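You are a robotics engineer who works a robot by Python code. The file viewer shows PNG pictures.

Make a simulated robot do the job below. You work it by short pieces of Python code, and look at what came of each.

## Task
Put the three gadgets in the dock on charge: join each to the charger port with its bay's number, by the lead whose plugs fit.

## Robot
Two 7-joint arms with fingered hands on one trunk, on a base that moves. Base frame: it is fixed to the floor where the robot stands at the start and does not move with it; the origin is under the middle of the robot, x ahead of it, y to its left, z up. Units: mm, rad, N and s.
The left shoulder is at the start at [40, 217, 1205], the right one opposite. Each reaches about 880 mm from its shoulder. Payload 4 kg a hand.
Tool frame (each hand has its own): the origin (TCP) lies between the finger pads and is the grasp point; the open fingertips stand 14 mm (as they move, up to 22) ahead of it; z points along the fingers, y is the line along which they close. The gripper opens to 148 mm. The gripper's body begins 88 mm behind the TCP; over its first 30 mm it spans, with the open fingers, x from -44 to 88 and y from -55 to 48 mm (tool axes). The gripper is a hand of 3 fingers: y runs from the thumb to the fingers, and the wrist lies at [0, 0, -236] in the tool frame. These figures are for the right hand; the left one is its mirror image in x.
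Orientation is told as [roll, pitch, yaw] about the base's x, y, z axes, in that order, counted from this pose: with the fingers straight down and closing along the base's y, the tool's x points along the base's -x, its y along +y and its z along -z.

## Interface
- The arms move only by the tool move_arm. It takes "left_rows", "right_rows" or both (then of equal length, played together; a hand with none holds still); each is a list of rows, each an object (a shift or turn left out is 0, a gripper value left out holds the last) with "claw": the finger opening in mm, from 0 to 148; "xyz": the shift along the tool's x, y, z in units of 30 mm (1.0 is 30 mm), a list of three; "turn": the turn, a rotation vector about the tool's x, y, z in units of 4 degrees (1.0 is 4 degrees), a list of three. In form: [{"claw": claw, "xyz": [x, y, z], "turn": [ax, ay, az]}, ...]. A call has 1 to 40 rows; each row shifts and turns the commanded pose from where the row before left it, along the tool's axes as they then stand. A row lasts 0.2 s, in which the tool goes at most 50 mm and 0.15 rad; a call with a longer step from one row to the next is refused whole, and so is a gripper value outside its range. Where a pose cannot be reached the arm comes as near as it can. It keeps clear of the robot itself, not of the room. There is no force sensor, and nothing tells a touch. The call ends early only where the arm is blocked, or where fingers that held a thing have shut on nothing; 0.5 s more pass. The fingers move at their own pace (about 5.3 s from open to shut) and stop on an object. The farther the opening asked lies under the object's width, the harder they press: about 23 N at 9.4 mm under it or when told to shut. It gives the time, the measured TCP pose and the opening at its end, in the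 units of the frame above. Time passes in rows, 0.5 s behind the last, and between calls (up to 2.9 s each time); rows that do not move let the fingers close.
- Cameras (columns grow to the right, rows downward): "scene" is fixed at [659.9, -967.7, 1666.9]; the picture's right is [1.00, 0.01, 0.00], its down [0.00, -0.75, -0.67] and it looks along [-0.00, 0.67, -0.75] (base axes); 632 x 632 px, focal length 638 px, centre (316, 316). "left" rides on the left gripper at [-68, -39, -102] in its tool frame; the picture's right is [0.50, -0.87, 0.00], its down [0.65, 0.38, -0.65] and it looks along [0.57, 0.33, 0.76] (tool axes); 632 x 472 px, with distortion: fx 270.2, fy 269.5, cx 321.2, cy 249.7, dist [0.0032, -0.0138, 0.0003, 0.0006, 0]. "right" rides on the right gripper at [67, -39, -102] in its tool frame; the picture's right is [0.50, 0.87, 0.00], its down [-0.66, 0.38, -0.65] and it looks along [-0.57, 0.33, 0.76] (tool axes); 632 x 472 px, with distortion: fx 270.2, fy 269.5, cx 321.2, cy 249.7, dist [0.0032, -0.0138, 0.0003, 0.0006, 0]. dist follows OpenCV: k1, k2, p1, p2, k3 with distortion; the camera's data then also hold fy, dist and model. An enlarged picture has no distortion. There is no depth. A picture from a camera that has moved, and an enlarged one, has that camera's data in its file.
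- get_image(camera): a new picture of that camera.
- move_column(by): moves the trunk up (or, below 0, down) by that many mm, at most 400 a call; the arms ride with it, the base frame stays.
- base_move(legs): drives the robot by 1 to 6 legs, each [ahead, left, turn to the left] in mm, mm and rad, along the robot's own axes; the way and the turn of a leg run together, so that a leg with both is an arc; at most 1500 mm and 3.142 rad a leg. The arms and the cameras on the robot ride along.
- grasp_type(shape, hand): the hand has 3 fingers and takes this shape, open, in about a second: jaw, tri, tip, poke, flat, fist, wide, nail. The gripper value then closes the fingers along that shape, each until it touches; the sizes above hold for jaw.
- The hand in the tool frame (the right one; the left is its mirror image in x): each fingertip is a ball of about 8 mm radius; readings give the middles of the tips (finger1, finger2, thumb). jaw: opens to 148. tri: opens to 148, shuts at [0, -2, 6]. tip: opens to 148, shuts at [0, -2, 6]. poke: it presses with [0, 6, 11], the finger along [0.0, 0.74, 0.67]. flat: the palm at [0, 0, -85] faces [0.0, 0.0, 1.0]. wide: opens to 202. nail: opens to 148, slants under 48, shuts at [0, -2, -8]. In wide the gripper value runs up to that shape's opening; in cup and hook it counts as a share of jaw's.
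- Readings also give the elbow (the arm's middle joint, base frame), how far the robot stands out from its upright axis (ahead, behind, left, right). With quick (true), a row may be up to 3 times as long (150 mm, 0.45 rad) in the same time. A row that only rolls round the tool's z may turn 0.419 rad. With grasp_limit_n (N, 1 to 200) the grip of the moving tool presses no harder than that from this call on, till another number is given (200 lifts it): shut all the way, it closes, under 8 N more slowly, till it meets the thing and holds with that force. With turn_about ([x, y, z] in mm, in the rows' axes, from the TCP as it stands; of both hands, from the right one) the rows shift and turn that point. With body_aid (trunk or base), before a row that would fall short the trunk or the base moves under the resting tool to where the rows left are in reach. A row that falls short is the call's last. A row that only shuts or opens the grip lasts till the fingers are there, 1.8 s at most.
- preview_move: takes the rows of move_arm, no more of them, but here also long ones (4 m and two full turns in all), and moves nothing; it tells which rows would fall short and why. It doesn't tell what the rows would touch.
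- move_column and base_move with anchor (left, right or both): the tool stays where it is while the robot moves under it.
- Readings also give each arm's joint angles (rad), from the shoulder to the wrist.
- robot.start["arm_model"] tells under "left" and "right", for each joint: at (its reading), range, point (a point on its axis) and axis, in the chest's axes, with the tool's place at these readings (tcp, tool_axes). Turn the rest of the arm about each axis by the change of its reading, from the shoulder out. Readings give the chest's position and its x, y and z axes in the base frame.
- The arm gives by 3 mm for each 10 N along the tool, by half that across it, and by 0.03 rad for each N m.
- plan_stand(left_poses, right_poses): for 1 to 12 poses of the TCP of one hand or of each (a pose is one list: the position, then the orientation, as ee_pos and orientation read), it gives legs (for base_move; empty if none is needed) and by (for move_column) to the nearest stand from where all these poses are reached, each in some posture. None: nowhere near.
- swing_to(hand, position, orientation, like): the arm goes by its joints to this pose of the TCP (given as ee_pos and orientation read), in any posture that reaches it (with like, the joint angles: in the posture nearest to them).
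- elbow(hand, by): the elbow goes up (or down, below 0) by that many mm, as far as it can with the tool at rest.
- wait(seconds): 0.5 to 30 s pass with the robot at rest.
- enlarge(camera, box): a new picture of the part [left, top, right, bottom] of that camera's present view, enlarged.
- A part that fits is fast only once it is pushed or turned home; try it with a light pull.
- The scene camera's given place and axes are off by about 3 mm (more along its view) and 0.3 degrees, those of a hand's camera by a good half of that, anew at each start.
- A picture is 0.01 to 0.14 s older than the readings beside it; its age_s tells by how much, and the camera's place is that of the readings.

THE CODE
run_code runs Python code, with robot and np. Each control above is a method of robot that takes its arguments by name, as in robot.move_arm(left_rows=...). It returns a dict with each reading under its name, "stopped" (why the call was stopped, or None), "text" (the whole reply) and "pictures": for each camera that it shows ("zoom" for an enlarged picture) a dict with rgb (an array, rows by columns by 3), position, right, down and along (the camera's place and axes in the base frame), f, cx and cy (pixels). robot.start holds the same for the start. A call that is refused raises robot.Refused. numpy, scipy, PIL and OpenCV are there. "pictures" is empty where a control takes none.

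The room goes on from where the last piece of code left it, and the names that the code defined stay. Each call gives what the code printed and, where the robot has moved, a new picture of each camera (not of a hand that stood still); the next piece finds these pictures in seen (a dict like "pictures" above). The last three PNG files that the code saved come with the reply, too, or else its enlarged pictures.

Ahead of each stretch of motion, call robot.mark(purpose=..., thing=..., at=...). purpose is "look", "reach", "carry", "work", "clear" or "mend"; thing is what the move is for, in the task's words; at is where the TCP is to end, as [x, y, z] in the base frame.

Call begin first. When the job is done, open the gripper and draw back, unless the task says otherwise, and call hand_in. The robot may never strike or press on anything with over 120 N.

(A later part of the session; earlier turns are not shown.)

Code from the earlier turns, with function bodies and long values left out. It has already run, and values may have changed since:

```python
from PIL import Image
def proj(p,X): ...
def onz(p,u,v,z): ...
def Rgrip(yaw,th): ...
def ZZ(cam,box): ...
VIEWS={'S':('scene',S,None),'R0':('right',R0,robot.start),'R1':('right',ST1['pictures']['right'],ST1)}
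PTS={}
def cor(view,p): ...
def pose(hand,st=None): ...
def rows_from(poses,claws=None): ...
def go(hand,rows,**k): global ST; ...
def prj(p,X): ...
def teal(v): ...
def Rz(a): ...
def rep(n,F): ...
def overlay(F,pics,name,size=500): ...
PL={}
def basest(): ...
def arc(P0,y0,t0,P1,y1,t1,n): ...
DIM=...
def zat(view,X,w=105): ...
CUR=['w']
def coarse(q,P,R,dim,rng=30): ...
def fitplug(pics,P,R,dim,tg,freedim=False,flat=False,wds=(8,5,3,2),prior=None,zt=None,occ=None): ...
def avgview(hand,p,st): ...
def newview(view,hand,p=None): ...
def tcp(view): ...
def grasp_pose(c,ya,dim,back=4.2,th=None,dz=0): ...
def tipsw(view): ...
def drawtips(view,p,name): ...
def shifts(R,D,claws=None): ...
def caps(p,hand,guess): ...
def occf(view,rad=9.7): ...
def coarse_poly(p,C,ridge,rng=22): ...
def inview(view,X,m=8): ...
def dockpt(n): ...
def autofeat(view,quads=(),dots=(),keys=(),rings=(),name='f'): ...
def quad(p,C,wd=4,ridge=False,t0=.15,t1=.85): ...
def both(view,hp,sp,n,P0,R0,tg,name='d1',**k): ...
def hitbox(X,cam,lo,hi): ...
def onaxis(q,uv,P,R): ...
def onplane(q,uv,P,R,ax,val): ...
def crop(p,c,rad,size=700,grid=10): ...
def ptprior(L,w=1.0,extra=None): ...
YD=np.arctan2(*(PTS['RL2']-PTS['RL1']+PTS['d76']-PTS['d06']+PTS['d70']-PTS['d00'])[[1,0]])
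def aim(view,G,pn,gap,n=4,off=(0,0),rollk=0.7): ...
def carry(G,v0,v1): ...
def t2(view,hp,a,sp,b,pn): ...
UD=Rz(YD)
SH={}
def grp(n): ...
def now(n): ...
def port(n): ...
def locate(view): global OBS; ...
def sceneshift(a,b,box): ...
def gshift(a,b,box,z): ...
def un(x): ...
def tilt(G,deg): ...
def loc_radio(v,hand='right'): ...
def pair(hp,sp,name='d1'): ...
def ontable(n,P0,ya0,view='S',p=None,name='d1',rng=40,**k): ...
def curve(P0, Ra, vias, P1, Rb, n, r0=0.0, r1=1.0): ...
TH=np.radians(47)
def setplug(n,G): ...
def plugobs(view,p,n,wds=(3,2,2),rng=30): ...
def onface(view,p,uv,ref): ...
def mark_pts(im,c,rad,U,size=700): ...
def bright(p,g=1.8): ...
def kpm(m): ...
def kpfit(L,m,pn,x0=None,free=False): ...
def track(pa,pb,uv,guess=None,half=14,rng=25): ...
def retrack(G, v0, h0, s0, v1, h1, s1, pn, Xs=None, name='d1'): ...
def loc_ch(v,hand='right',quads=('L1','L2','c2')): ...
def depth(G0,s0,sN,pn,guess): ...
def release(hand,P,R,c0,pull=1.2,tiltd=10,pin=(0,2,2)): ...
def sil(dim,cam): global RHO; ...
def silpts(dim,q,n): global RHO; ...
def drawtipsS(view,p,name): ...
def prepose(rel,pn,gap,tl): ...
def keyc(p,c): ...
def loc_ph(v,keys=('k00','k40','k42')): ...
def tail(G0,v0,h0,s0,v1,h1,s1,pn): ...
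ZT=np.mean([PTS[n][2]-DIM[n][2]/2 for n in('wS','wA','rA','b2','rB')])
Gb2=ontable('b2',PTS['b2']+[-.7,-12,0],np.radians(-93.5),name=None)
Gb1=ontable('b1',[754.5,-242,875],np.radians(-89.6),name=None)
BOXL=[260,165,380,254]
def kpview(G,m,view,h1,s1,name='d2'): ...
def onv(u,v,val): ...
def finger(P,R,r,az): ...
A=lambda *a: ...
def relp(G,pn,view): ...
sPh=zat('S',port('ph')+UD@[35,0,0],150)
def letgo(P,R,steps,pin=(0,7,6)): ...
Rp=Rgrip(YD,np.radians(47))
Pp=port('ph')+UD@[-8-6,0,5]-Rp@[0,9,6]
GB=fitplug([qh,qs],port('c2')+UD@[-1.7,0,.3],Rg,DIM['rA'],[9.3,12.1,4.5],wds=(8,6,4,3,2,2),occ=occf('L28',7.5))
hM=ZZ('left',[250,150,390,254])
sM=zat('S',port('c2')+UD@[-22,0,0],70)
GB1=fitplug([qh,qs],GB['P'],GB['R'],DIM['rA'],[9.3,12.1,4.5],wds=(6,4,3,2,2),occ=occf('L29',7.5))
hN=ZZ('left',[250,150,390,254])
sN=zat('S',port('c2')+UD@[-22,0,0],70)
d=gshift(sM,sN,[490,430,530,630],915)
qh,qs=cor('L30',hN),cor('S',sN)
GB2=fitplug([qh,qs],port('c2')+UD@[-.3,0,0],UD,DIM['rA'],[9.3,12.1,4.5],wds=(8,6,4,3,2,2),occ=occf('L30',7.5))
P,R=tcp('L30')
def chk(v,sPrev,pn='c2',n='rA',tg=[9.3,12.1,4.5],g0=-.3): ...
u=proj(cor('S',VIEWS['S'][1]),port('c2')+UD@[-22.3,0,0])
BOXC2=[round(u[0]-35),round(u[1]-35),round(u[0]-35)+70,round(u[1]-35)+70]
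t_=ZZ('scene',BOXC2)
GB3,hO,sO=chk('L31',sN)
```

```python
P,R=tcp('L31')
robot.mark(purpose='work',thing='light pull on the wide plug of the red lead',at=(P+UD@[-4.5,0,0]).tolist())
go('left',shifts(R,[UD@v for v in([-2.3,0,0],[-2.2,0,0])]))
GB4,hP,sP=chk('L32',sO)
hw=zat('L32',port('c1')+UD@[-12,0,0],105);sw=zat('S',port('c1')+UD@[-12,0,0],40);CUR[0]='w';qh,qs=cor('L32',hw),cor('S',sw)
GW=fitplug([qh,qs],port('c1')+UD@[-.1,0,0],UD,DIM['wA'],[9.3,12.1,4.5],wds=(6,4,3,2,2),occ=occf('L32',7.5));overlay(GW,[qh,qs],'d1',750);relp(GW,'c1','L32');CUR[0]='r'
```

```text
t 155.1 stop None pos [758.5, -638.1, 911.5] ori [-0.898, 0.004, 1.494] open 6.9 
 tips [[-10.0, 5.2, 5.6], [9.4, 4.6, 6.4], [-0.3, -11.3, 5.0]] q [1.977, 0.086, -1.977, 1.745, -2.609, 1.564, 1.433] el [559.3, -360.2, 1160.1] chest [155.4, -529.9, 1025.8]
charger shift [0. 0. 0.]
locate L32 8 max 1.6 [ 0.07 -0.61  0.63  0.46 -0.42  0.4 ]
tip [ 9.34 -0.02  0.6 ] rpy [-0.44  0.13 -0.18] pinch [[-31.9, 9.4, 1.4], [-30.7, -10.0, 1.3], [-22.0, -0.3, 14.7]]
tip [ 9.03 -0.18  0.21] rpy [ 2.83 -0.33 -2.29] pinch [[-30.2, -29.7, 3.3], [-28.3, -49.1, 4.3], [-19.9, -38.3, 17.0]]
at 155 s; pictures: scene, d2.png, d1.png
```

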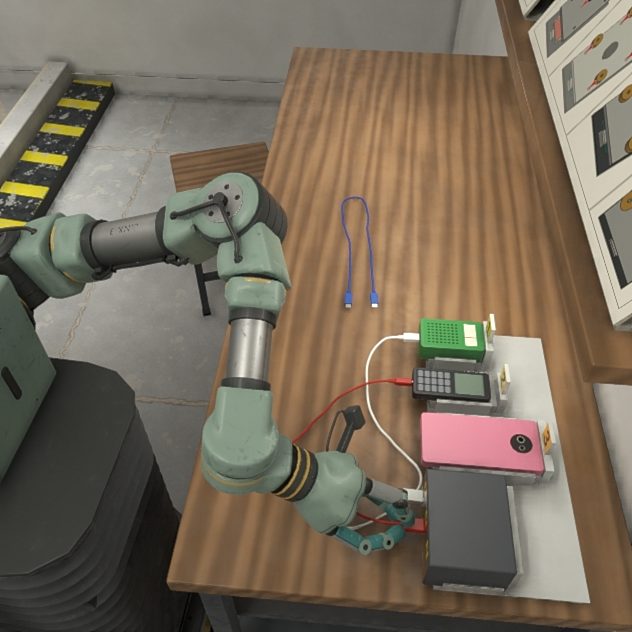

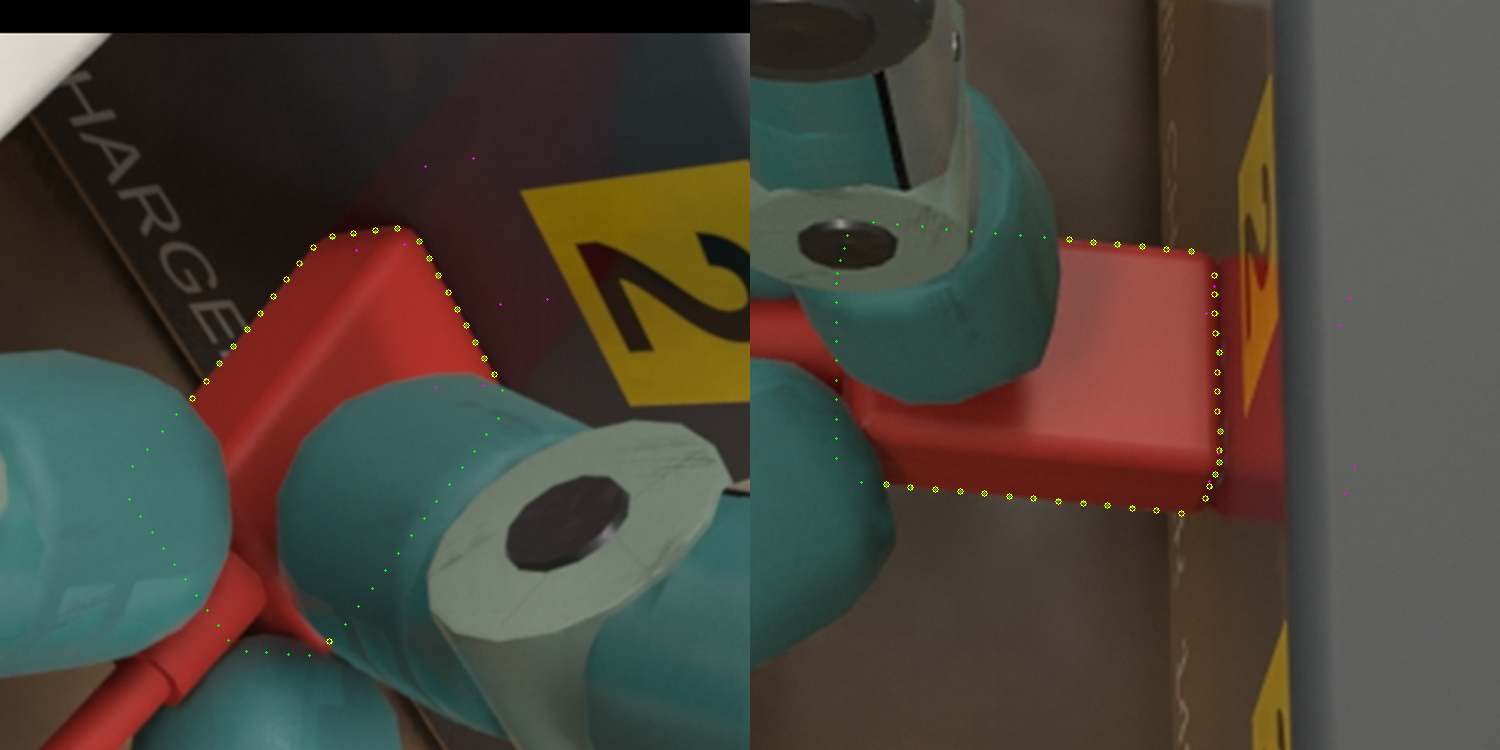

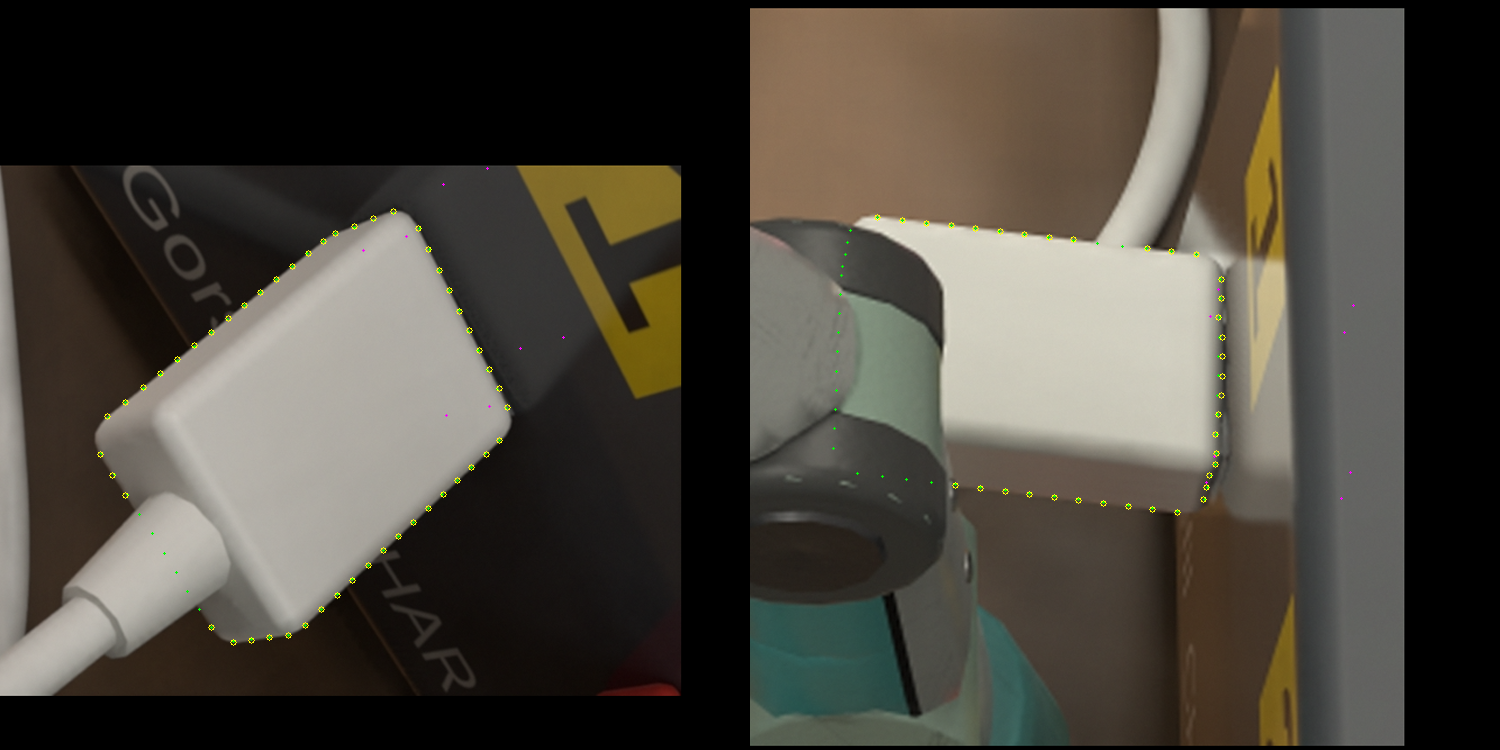

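```python
P,R=tcp('L32')
ps1=letgo(P,R,[([-1,0,3],0),([-2,0,7],0),([-2,0,10],0),([-1,1,11],-1)])
robot.mark(purpose='clear',thing='wide plug of the red lead',at=ps1[-1][0].tolist())
go('left',[{'claw':23}]+rows_from(ps1))
sQ=ZZ('scene',BOXC2);d=gshift(sP,sQ,[490,430,530,630],915);print('charger',d)
u0=prj(cor('S',sP),port('c2')+UD@[-1,-7.5,0])[0];u1,c=track(sP,sQ,u0,None,22,25);print(u1-u0,c)
newview('L33','left');hQ=zat('L33',port('c2')+UD@[-12,15,0],200);pair(hQ,sQ)
```

```text
t 156.9 stop None pos [753.3, -637.4, 942.9] ori [-0.882, 0.004, 1.497] open 24.7 
 tips [[-16.8, 9.5, 6.1], [17.5, 9.7, 7.0], [0.5, -20.5, 6.2]] q [2.033, 0.101, -1.934, 1.744, -2.534, 1.578, 1.372] el [553.5, -356.6, 1179.9] chest [157.1, -529.0, 1026.2]
charger [0.   0.01 0.  ]
[-0.42  0.08] 0.99
at 157 s; pictures: scene, left, d1.png
```

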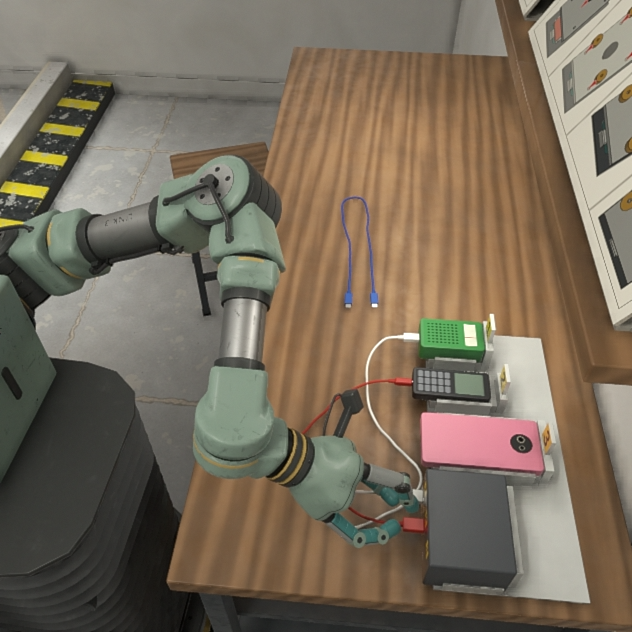

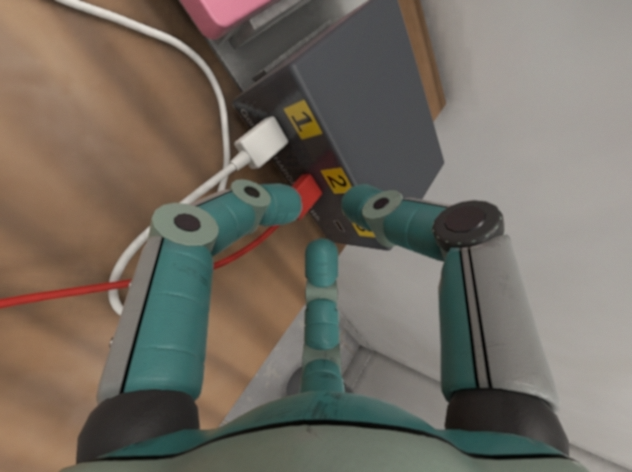

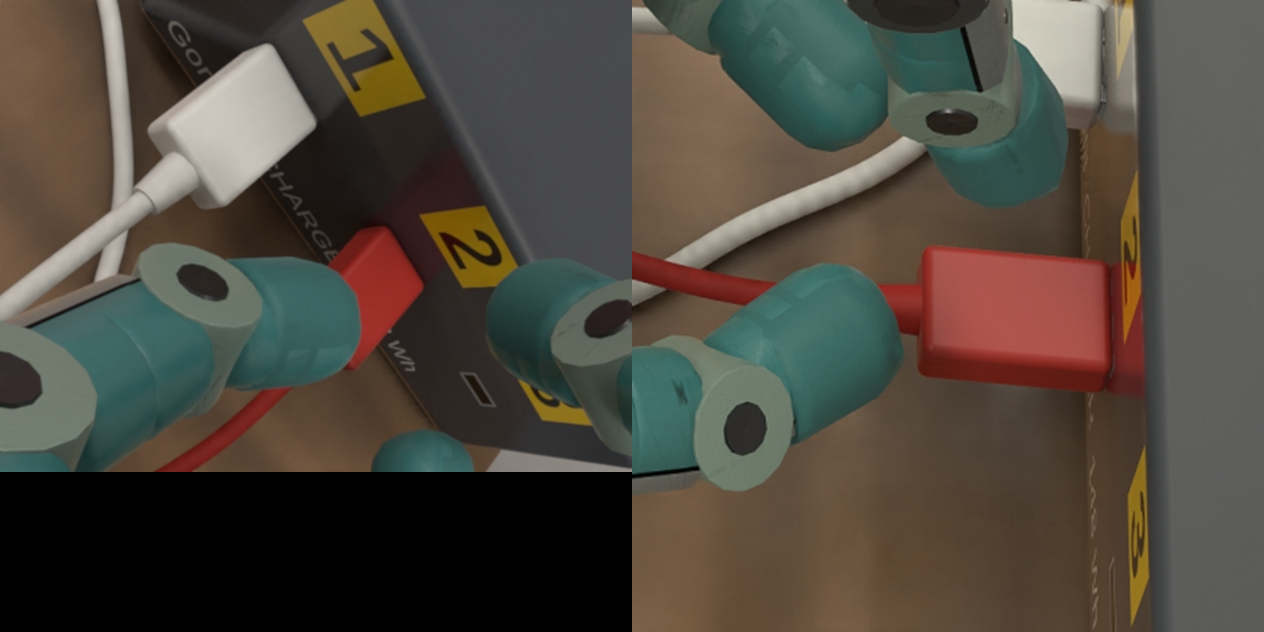

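```python
Pa,Ra=pose('left')
ps2=curve(Pa,Ra,[Pa+UD@[-4,25,18],Pp+UD@[-14,-10,50],Pp+UD@[-14,0,25]],Pp,Rp,13,0,.7)
robot.mark(purpose='mend',thing='keypad phone in bay 2, dragged forward',at=(Pp+UD@[18,0,-3]).tolist())
go('left',rows_from(ps2))
sP0=zat('S',port('ph')+UD@[0,0,0],70)
newview('L34','left');autofeat('L34',quads=['SC'],keys=['k00','k40'],name='f');locate('L34')
print(((tipsw('L34')-port('ph'))@UD).round(1));pair(ZZ('left',[200,100,440,279]),sP0,'d2')
```

```text
t 160.0 stop None pos [787.0, -421.0, 917.3] ori [-0.823, -0.006, 1.491] open 24.7 
 tips [[-16.8, 9.5, 6.1], [17.5, 9.7, 7.0], [0.5, -20.1, 4.6]] q [2.046, 0.674, -2.046, 2.012, -2.56, 1.365, 1.204] el [523.5, -150.8, 1152.7] chest [157.1, -528.0, 1026.6]
locate L34 6 max 4.1 [-0.6  -0.6  -0.39  1.3   0.28 -2.02]
[[-13.3  18.2   6. ]
 [-12.6 -16.1   5. ]
 [  5.8   0.9  28.6]]
at 160 s; pictures: scene, left, f.png, d2.png
```

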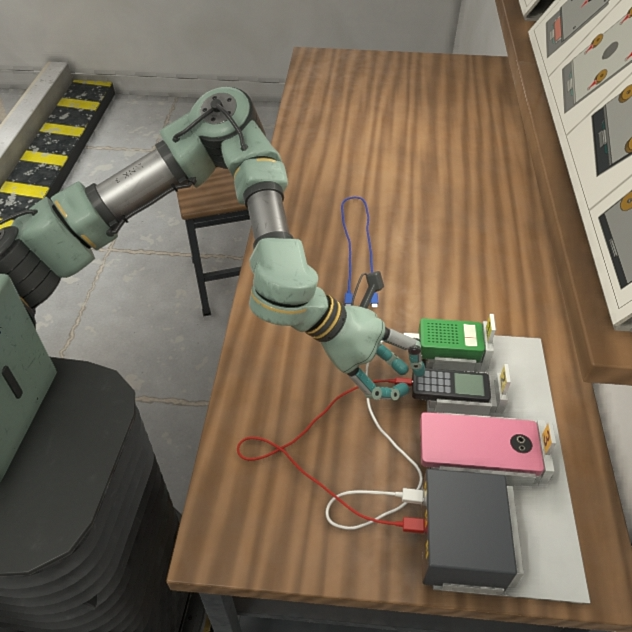

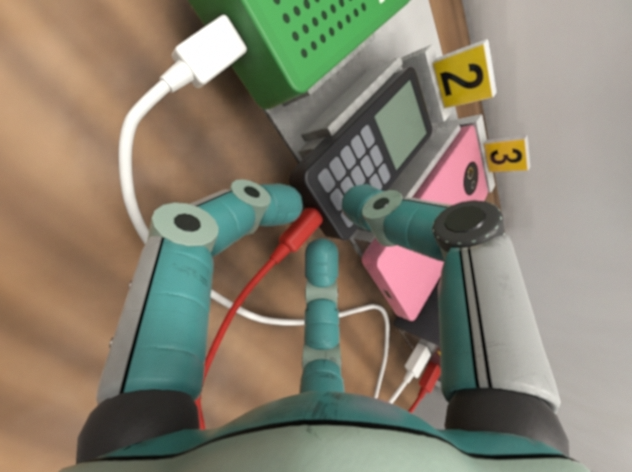

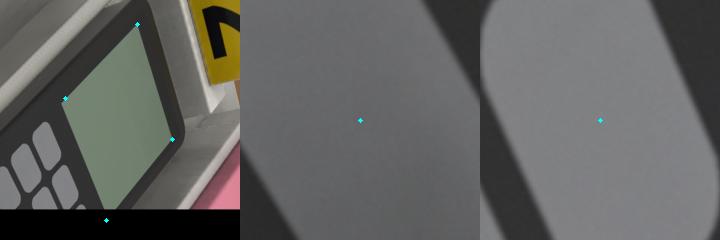

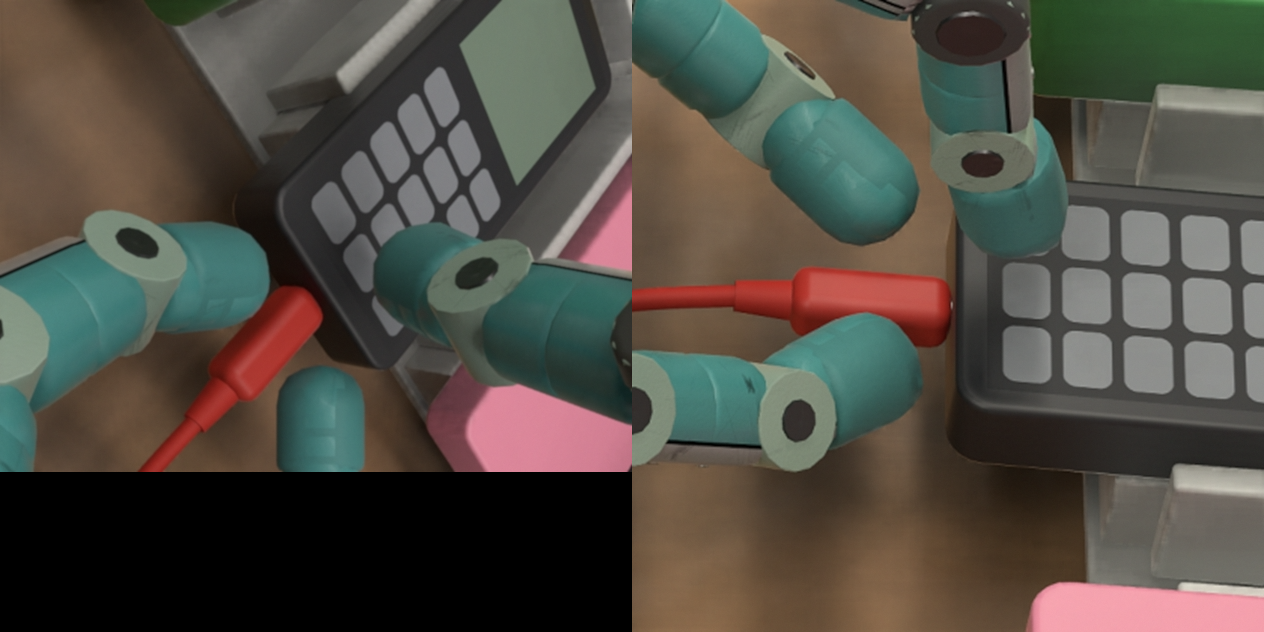

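```python
P,R=tcp('L34')
go('left',shifts(R,[UD@v for v in([2,-.7,-2.6],[3.2,-.3,-1.4],[4,0,0],[4,0,0],[2.5,0,0],[1,0,0])]))
sP1=zat('S',port('ph')+UD@[35,0,0],150)
u0=prj(cor('S',sPh),now('SC2'))[0];u1,c=track(sPh,sP1,u0,u0+[28,2],16,20)
d=onz(cor('S',sP1),*u1,now('SC2')[2])-onz(cor('S',sPh),*u0,now('SC2')[2]);print(c,d@UD,(SH['phone']+d)@UD)
Image.fromarray(np.hstack([sP1['rgb'],zat('S',port('ph')+UD@[5,0,0],60)['rgb']])).save('d1.png')
import linecache
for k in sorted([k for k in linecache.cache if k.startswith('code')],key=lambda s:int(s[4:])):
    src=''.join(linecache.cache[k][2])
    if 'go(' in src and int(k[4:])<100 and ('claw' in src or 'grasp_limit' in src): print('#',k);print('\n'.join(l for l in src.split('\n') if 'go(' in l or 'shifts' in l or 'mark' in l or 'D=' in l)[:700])
```

```text
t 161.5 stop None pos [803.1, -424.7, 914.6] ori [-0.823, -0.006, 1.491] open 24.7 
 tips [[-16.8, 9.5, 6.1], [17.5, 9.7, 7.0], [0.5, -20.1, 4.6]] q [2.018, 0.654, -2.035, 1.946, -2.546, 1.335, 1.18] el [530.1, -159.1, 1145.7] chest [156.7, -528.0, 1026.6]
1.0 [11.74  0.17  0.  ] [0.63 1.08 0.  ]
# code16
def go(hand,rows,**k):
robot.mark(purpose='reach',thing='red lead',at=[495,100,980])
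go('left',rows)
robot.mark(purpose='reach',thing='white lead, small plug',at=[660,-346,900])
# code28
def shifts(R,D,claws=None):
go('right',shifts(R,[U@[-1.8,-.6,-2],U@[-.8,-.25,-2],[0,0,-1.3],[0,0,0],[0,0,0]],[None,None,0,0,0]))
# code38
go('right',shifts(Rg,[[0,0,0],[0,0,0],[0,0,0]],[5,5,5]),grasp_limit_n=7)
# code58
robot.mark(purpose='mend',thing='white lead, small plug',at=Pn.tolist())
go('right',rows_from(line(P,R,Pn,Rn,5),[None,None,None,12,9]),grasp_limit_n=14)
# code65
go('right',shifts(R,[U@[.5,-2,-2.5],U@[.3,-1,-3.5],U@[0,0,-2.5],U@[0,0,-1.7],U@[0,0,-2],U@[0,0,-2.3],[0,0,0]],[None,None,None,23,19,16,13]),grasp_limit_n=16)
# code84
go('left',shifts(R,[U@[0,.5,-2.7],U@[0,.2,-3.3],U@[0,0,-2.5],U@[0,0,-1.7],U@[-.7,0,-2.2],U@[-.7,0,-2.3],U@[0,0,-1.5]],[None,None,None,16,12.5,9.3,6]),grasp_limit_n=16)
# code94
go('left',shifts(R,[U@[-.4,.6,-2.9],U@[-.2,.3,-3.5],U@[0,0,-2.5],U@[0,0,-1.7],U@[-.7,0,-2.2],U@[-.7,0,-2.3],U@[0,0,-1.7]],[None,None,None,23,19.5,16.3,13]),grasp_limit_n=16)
at 161 s; pictures: scene, left, d1.png
```

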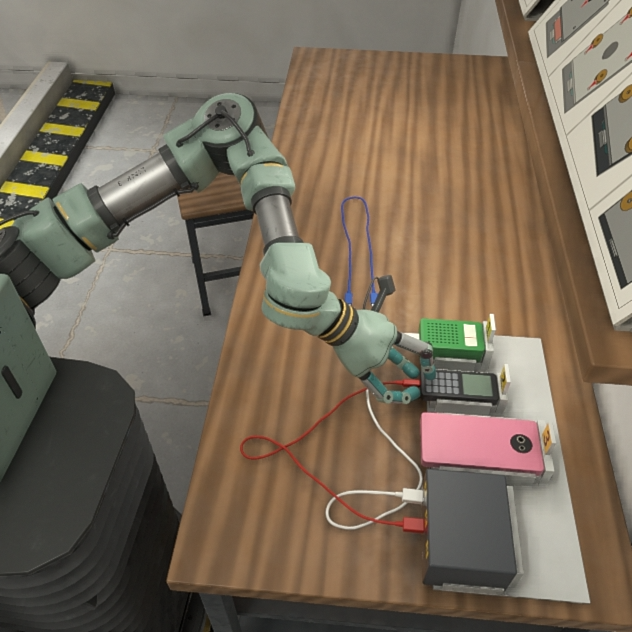

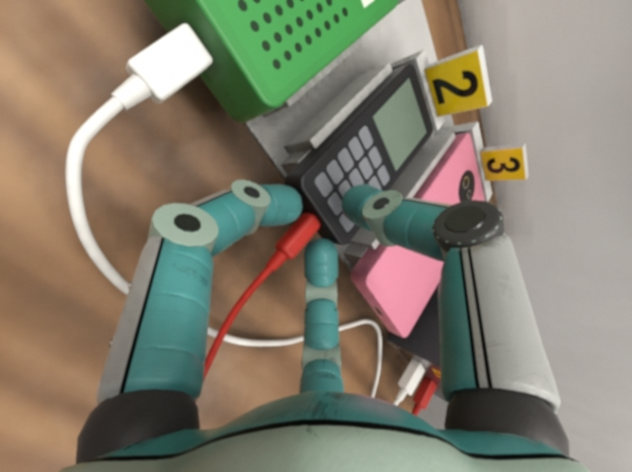

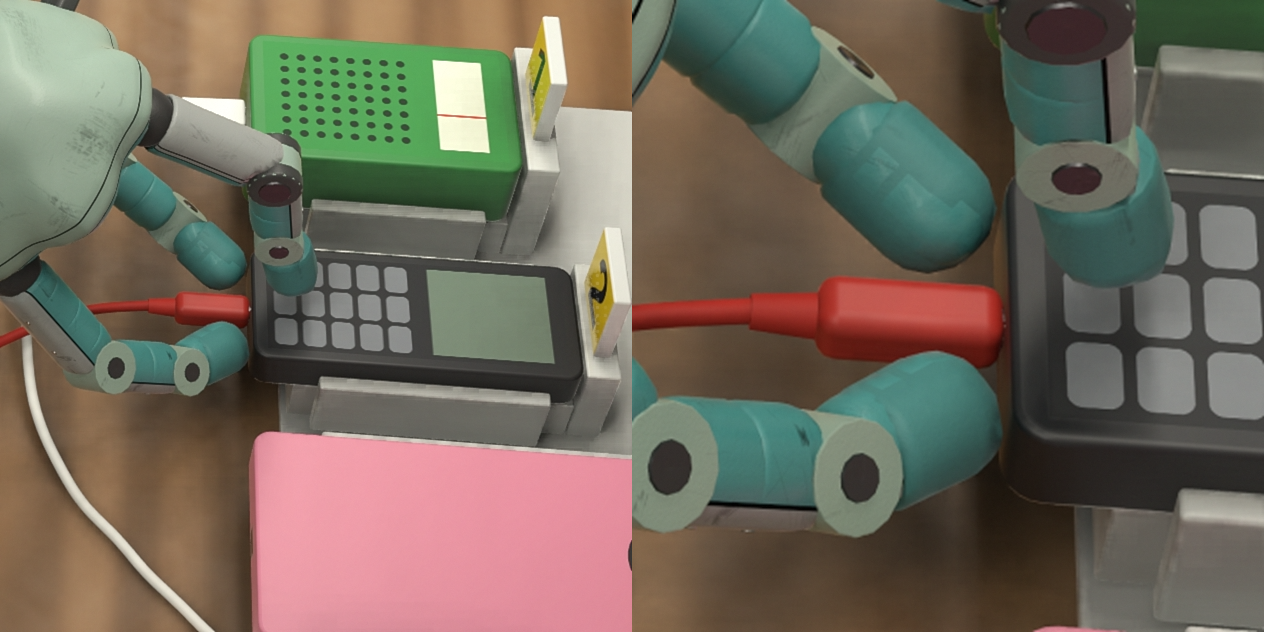

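```python
SH['phone']=SH['phone']+d
print(Gb1['P'],np.degrees(Gb1['ya']),Gb2['P'],np.degrees(Gb2['ya']),DIM['b1'],PL['b1']['tg'],np.degrees(TH))
Gb2=ontable('b2',Gb2['P'],Gb2['ya'],name='d1')
Pg,Rg=grasp_pose(Gb1['c'],Gb1['ya'],DIM['b1'],back=4.8)
Pa,Ra=pose('left')
ps=curve(Pa,Ra,[Pa+UD@[-10,0,30],Pa+UD@[-25,5,85],Pg+[0,0,110],Pg+[0,0,40]],Pg+[0,0,9],Rg,17,.12,.88)
Wc=np.linspace(port('ra'),port('ra')+UD@[-60,0,-4],20);RC=np.array([port('ra')+UD@[a,b,20] for a in range(0,90,5) for b in range(-32,33,4)])
for (P_,R_) in ps:
    F=np.concatenate([finger(P_,R_,20,a) for a in np.radians([150,30,-90])])
    print(P_.round(0),'white %.0f radio %.0f'%(np.linalg.norm(F[:,None]-Wc[None],axis=2).min(),np.linalg.norm(F[:,None]-RC[None],axis=2).min()))
rowsB=rows_from(ps)
Rk=Rgrip(YD,np.radians(51));Pk=port('pk')+UD@[-19,0,4]-Rk@[0,7,6]
print(robot.preview_move(left_rows=rowsB+rows_from([ps[-1],(Pg-[0,0,8],Rg),(Pg+[0,-20,70],Rg),(Pk+[-30,0,50],Rk),(Pk+[-20,0,0],Rk),(Pk+[6,0,0],Rk)]))['text'])
print(max(np.linalg.norm(r['turn']) for r in rowsB)*np.radians(4),[ (k,now(k).round(1)) for k in PTS if k.startswith('RL')])
```

```text
[ 754.56 -242.18  874.63] -89.72051135869553 [ 710.15 -243.47  874.63] -93.69127644728995 [23.83, 12.4, 7.73] [7, 8.4, 3] 47.0
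b2 [ 710.15 -243.5   874.63] rpy [ -0.01  -0.   -93.68] dim [23.83 12.4   7.73] bottom 870.76 rms 0.18 [37] sd [0.07 0.22 0.2  0.07 0.06 0.1 ]
[ 803. -425.  915.] white 46 radio 37
[ 801. -424.  920.] white 48 radio 36
[ 799. -423.  927.] white 51 radio 34
[ 796. -420.  937.] white 53 radio 33
[ 792. -413.  947.] white 52 radio 30
[ 788. -402.  957.] white 51 radio 30
[ 783. -384.  965.] white 53 radio 36
[ 777. -362.  971.] white 55 radio 44
[ 772. -336.  974.] white 59 radio 49
[ 767. -309.  973.] white 61 radio 53
[ 763. -283.  967.] white 71 radio 63
[ 760. -261.  958.] white 84 radio 73
[ 757. -245.  947.] white 92 radio 79
[ 756. -234.  934.] white 95 radio 85
[ 755. -228.  922.] white 96 radio 90
[ 755. -225.  912.] white 96 radio 92
[ 754. -225.  903.] white 95 radio 93
[ 754. -224.  898.] white 95 radio 93
every row is in reach
left fingertips at the last pose, as now bent (base frame): [[789.0, -495.0, 901.0], [786.0, -529.0, 902.0], [806.0, -513.0, 925.0]]
0.143682007504646 [('RL0', array([ 884. , -326.6,  922.9])), ('RL1', array([ 880.7, -368.4,  922.8])), ('RL2', array([ 898. , -369.8,  922.8])), ('RL3', array([ 901.3, -328. ,  922.8]))]
at 161 s; pictures: scene, d1.png
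```

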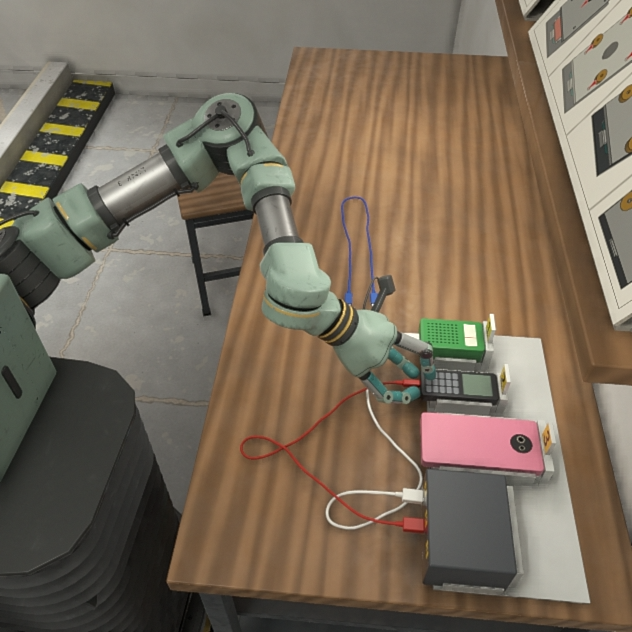

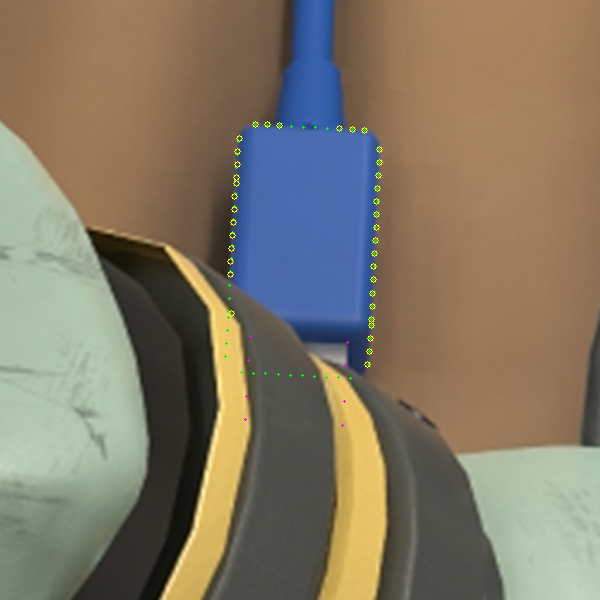

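```python
robot.mark(purpose='reach',thing='blue lead, first plug',at=Pg.tolist())
go('left',rowsB)
newview('L35','left')
hb=ZZ('left',[250,140,390,244]);sb=zat('S',Gb1['c'],60);pair(hb,sb)
print(((tipsw('L35')-Gb1['P'])@Gb1['R']).round(1))
```

```text
t 166.1 stop None pos [757.9, -221.3, 897.3] ori [-0.824, -0.002, 0.004] open 24.7 
 tips [[-16.9, 9.2, 6.5], [17.5, 9.7, 7.0], [-0.3, -19.8, 6.3]] q [1.813, 1.018, -1.92, 0.991, -1.112, 1.772, -2.098] el [472.7, -55.3, 1068.1] chest [156.5, -527.5, 1025.1]
[[-21.7  20.5  12.2]
 [-21.7 -13.9  11.4]
 [ -2.2   3.9  33.5]]
at 166 s; pictures: scene, left, d1.png
```

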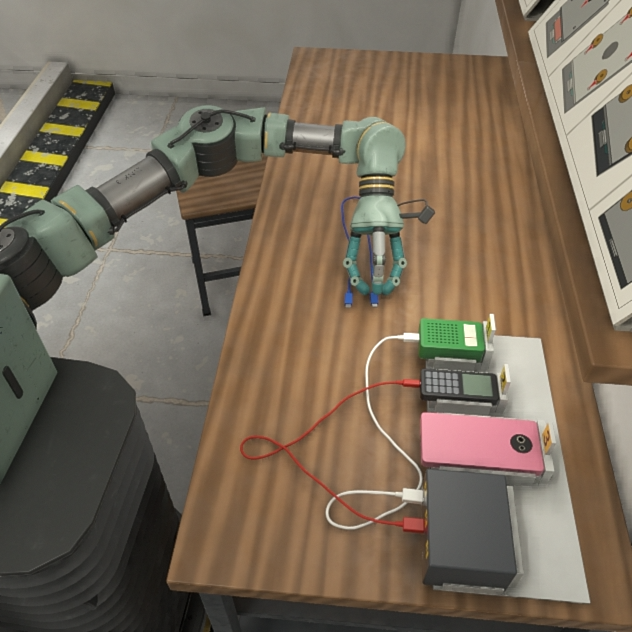

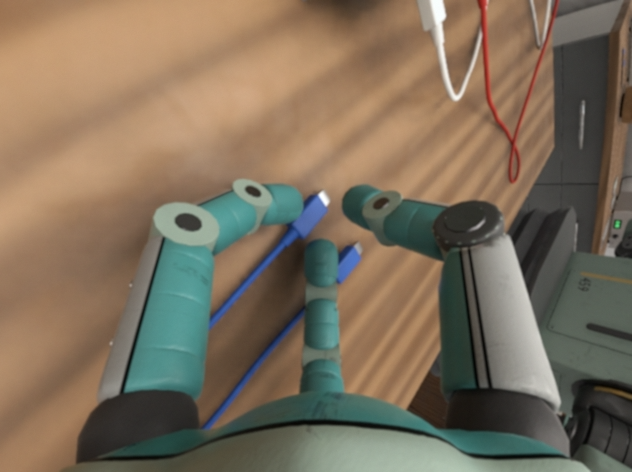

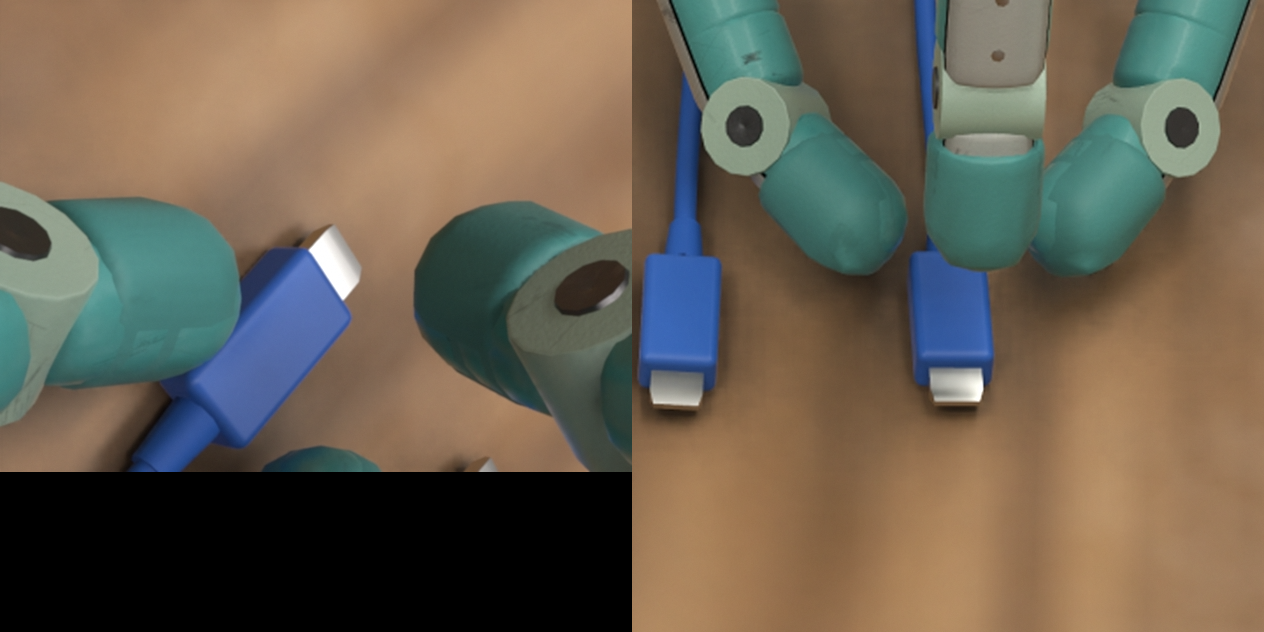

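```python
Gb1=ontable('b1',Gb1['P'],Gb1['ya'],p=sb,name=None,occ=occf('L35',7.5));setplug('b1',Gb1);setplug('b2',Gb2)
hb=ZZ('left',BOXL)
Ga,qa=plugobs('L35',hb,'b1');Gb_,qb=plugobs('L35',zat('L35',Gb2['c']),'b2');locate('L35')
print(((tipsw('L35')-Gb1['P'])@Gb1['R']).round(1),tipsw('L35')[:,2]-ZT)
drawtipsS('L35',sb,'d1');overlay(Ga,[qa],'d2',600)
```

```text
b1 [ 754.6  -245.62  874.63] rpy [ -0.01   0.   -89.59] dim [23.83 12.4   7.73] bottom 870.76 rms 0.28 [30] sd [0.11 0.36 0.2  0.07 0.07 0.14]
L35 b1 [ 0.62  1.79 -1.44] 0.42 [36]
L35 b2 [ 0.95 -1.16 -0.2 ] 0.14 [35]
locate L35 2 max 4.7 [-0.05 -0.57 -0.11  0.43 -0.15  0.23]
[[-24.8  21.1  12.1]
 [-24.8 -13.3  11.3]
 [ -5.3   4.4  33.5]] [15.97 15.18 37.36]
at 166 s; pictures: d1.png, d2.png
```

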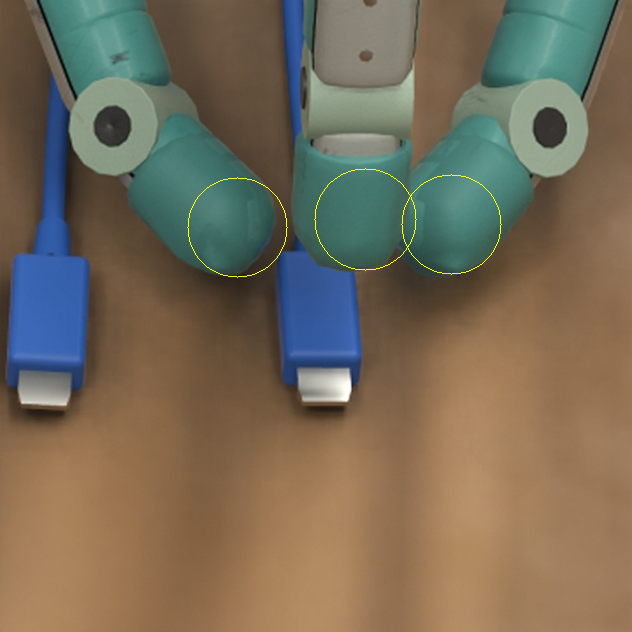

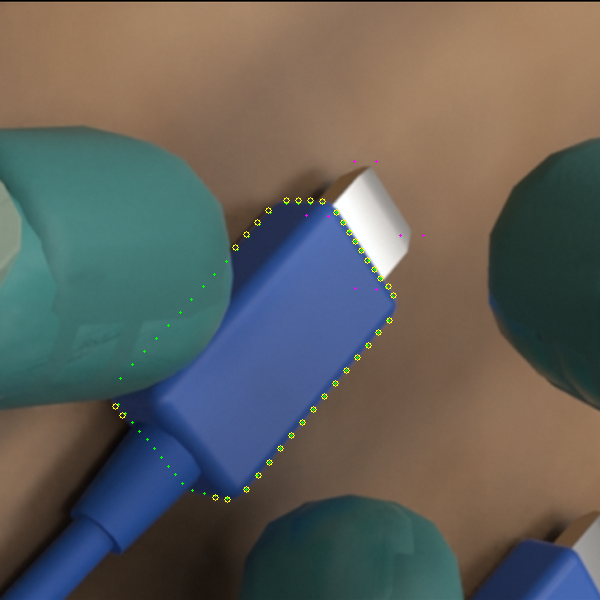

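```python
Gb1['P']=np.array([754.56,-242.18,874.63]);Gb1['ya']=np.radians(-89.68);Gb1['R']=Rz(Gb1['ya']);Gb1['c']=Gb1['P']-Gb1['R'][:,0]*DIM['b1'][0]/2;setplug('b1',Gb1)
newview('L35','left')
Ga,qa=plugobs('L35',hb,'b1');Gb_,qb=plugobs('L35',zat('L35',Gb2['c']),'b2');locate('L35')
print(((tipsw('L35')-Gb1['P'])@Gb1['R']).round(1),tipsw('L35')[:,2]-ZT)
drawtipsS('L35',sb,'d1');Gb1['M']=[];overlay(Gb1,[cor('S',sb)],'d2',600)
```

```text
L35 b1 [ 1.4  -0.94 -0.25] 0.3 [36]
L35 b2 [ 0.95 -1.16 -0.2 ] 0.15 [35]
locate L35 2 max 2.0 [ 0.1   1.38  0.72 -1.06 -0.26  0.18]
[[-22.6  19.1  11.9]
 [-22.6 -15.3  11.1]
 [ -3.    2.5  33.3]] [15.76 15.   37.15]
at 166 s; pictures: d1.png, d2.png
```

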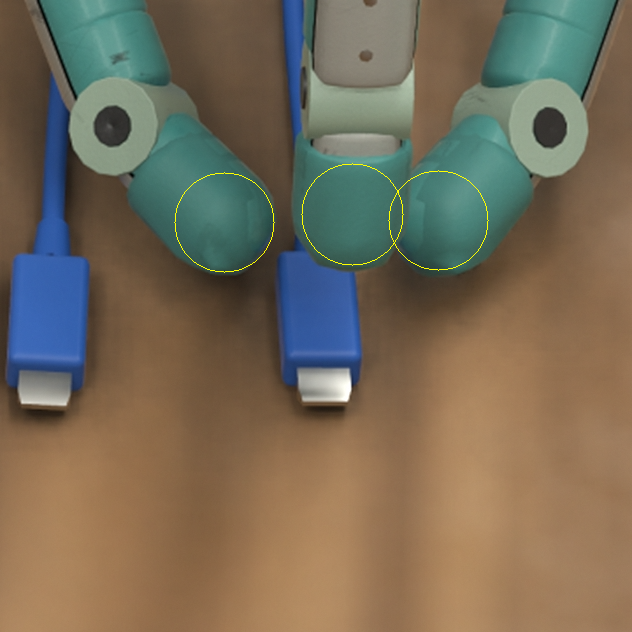

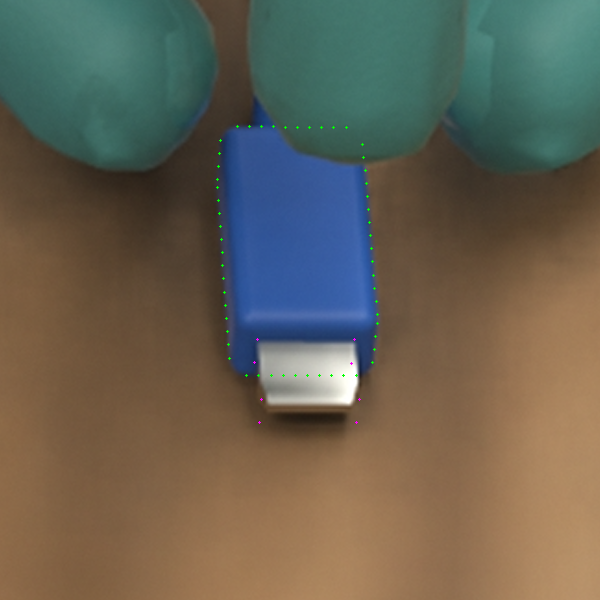

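```python
P,R=tcp('L35');U=Gb1['R']
go('left',shifts(R,[U@[2.3,-1.4,-2.4],U@[1.3,-.7,-3.3],U@[0,0,-2.8],U@[0,0,-1.7],U@[0,0,-2.0],U@[0,0,-2.0],U@[0,0,-1.3]],[None,None,None,19,15.5,12.3,9]),grasp_limit_n=15)
newview('L36','left');Gb_,qb=plugobs('L36',zat('L36',Gb2['c']),'b2');locate('L36')
hb1=ZZ('left',BOXL);sb1=zat('S',Gb1['c'],60);pair(hb1,sb1)
print(((tipsw('L36')-Gb1['P'])@Gb1['R']).round(1),tipsw('L36')[:,2]-ZT)
MC=[6.6,3.68,0.7,2,4.05,1.55,33.0]
kpview(Gb1,MC,'L35',hb,sb)
```

```text
t 168.2 stop None pos [753.0, -225.8, 881.2] ori [-0.824, -0.002, 0.004] open 18.1 
 tips [[-11.7, 0.0, 3.3], [11.2, 0.6, 2.4], [0.3, -7.3, -0.2]] q [1.782, 1.038, -1.906, 1.044, -1.096, 1.71, -2.07] el [467.0, -50.1, 1060.7] chest [156.3, -527.5, 1025.1]
L36 b2 [ 0.4  -0.84  0.13] 0.27 [24]
locate L36 1 max 0.2 [-0.33  0.73 -0.01 -0.67 -0.3   0.11]
[[-14.1   9.3   4.9]
 [-15.3 -13.6   5. ]
 [-11.8  -2.7  12.6]] [ 8.78  8.91 16.49]
at 168 s; pictures: scene, left, d1.png, d2.png
```

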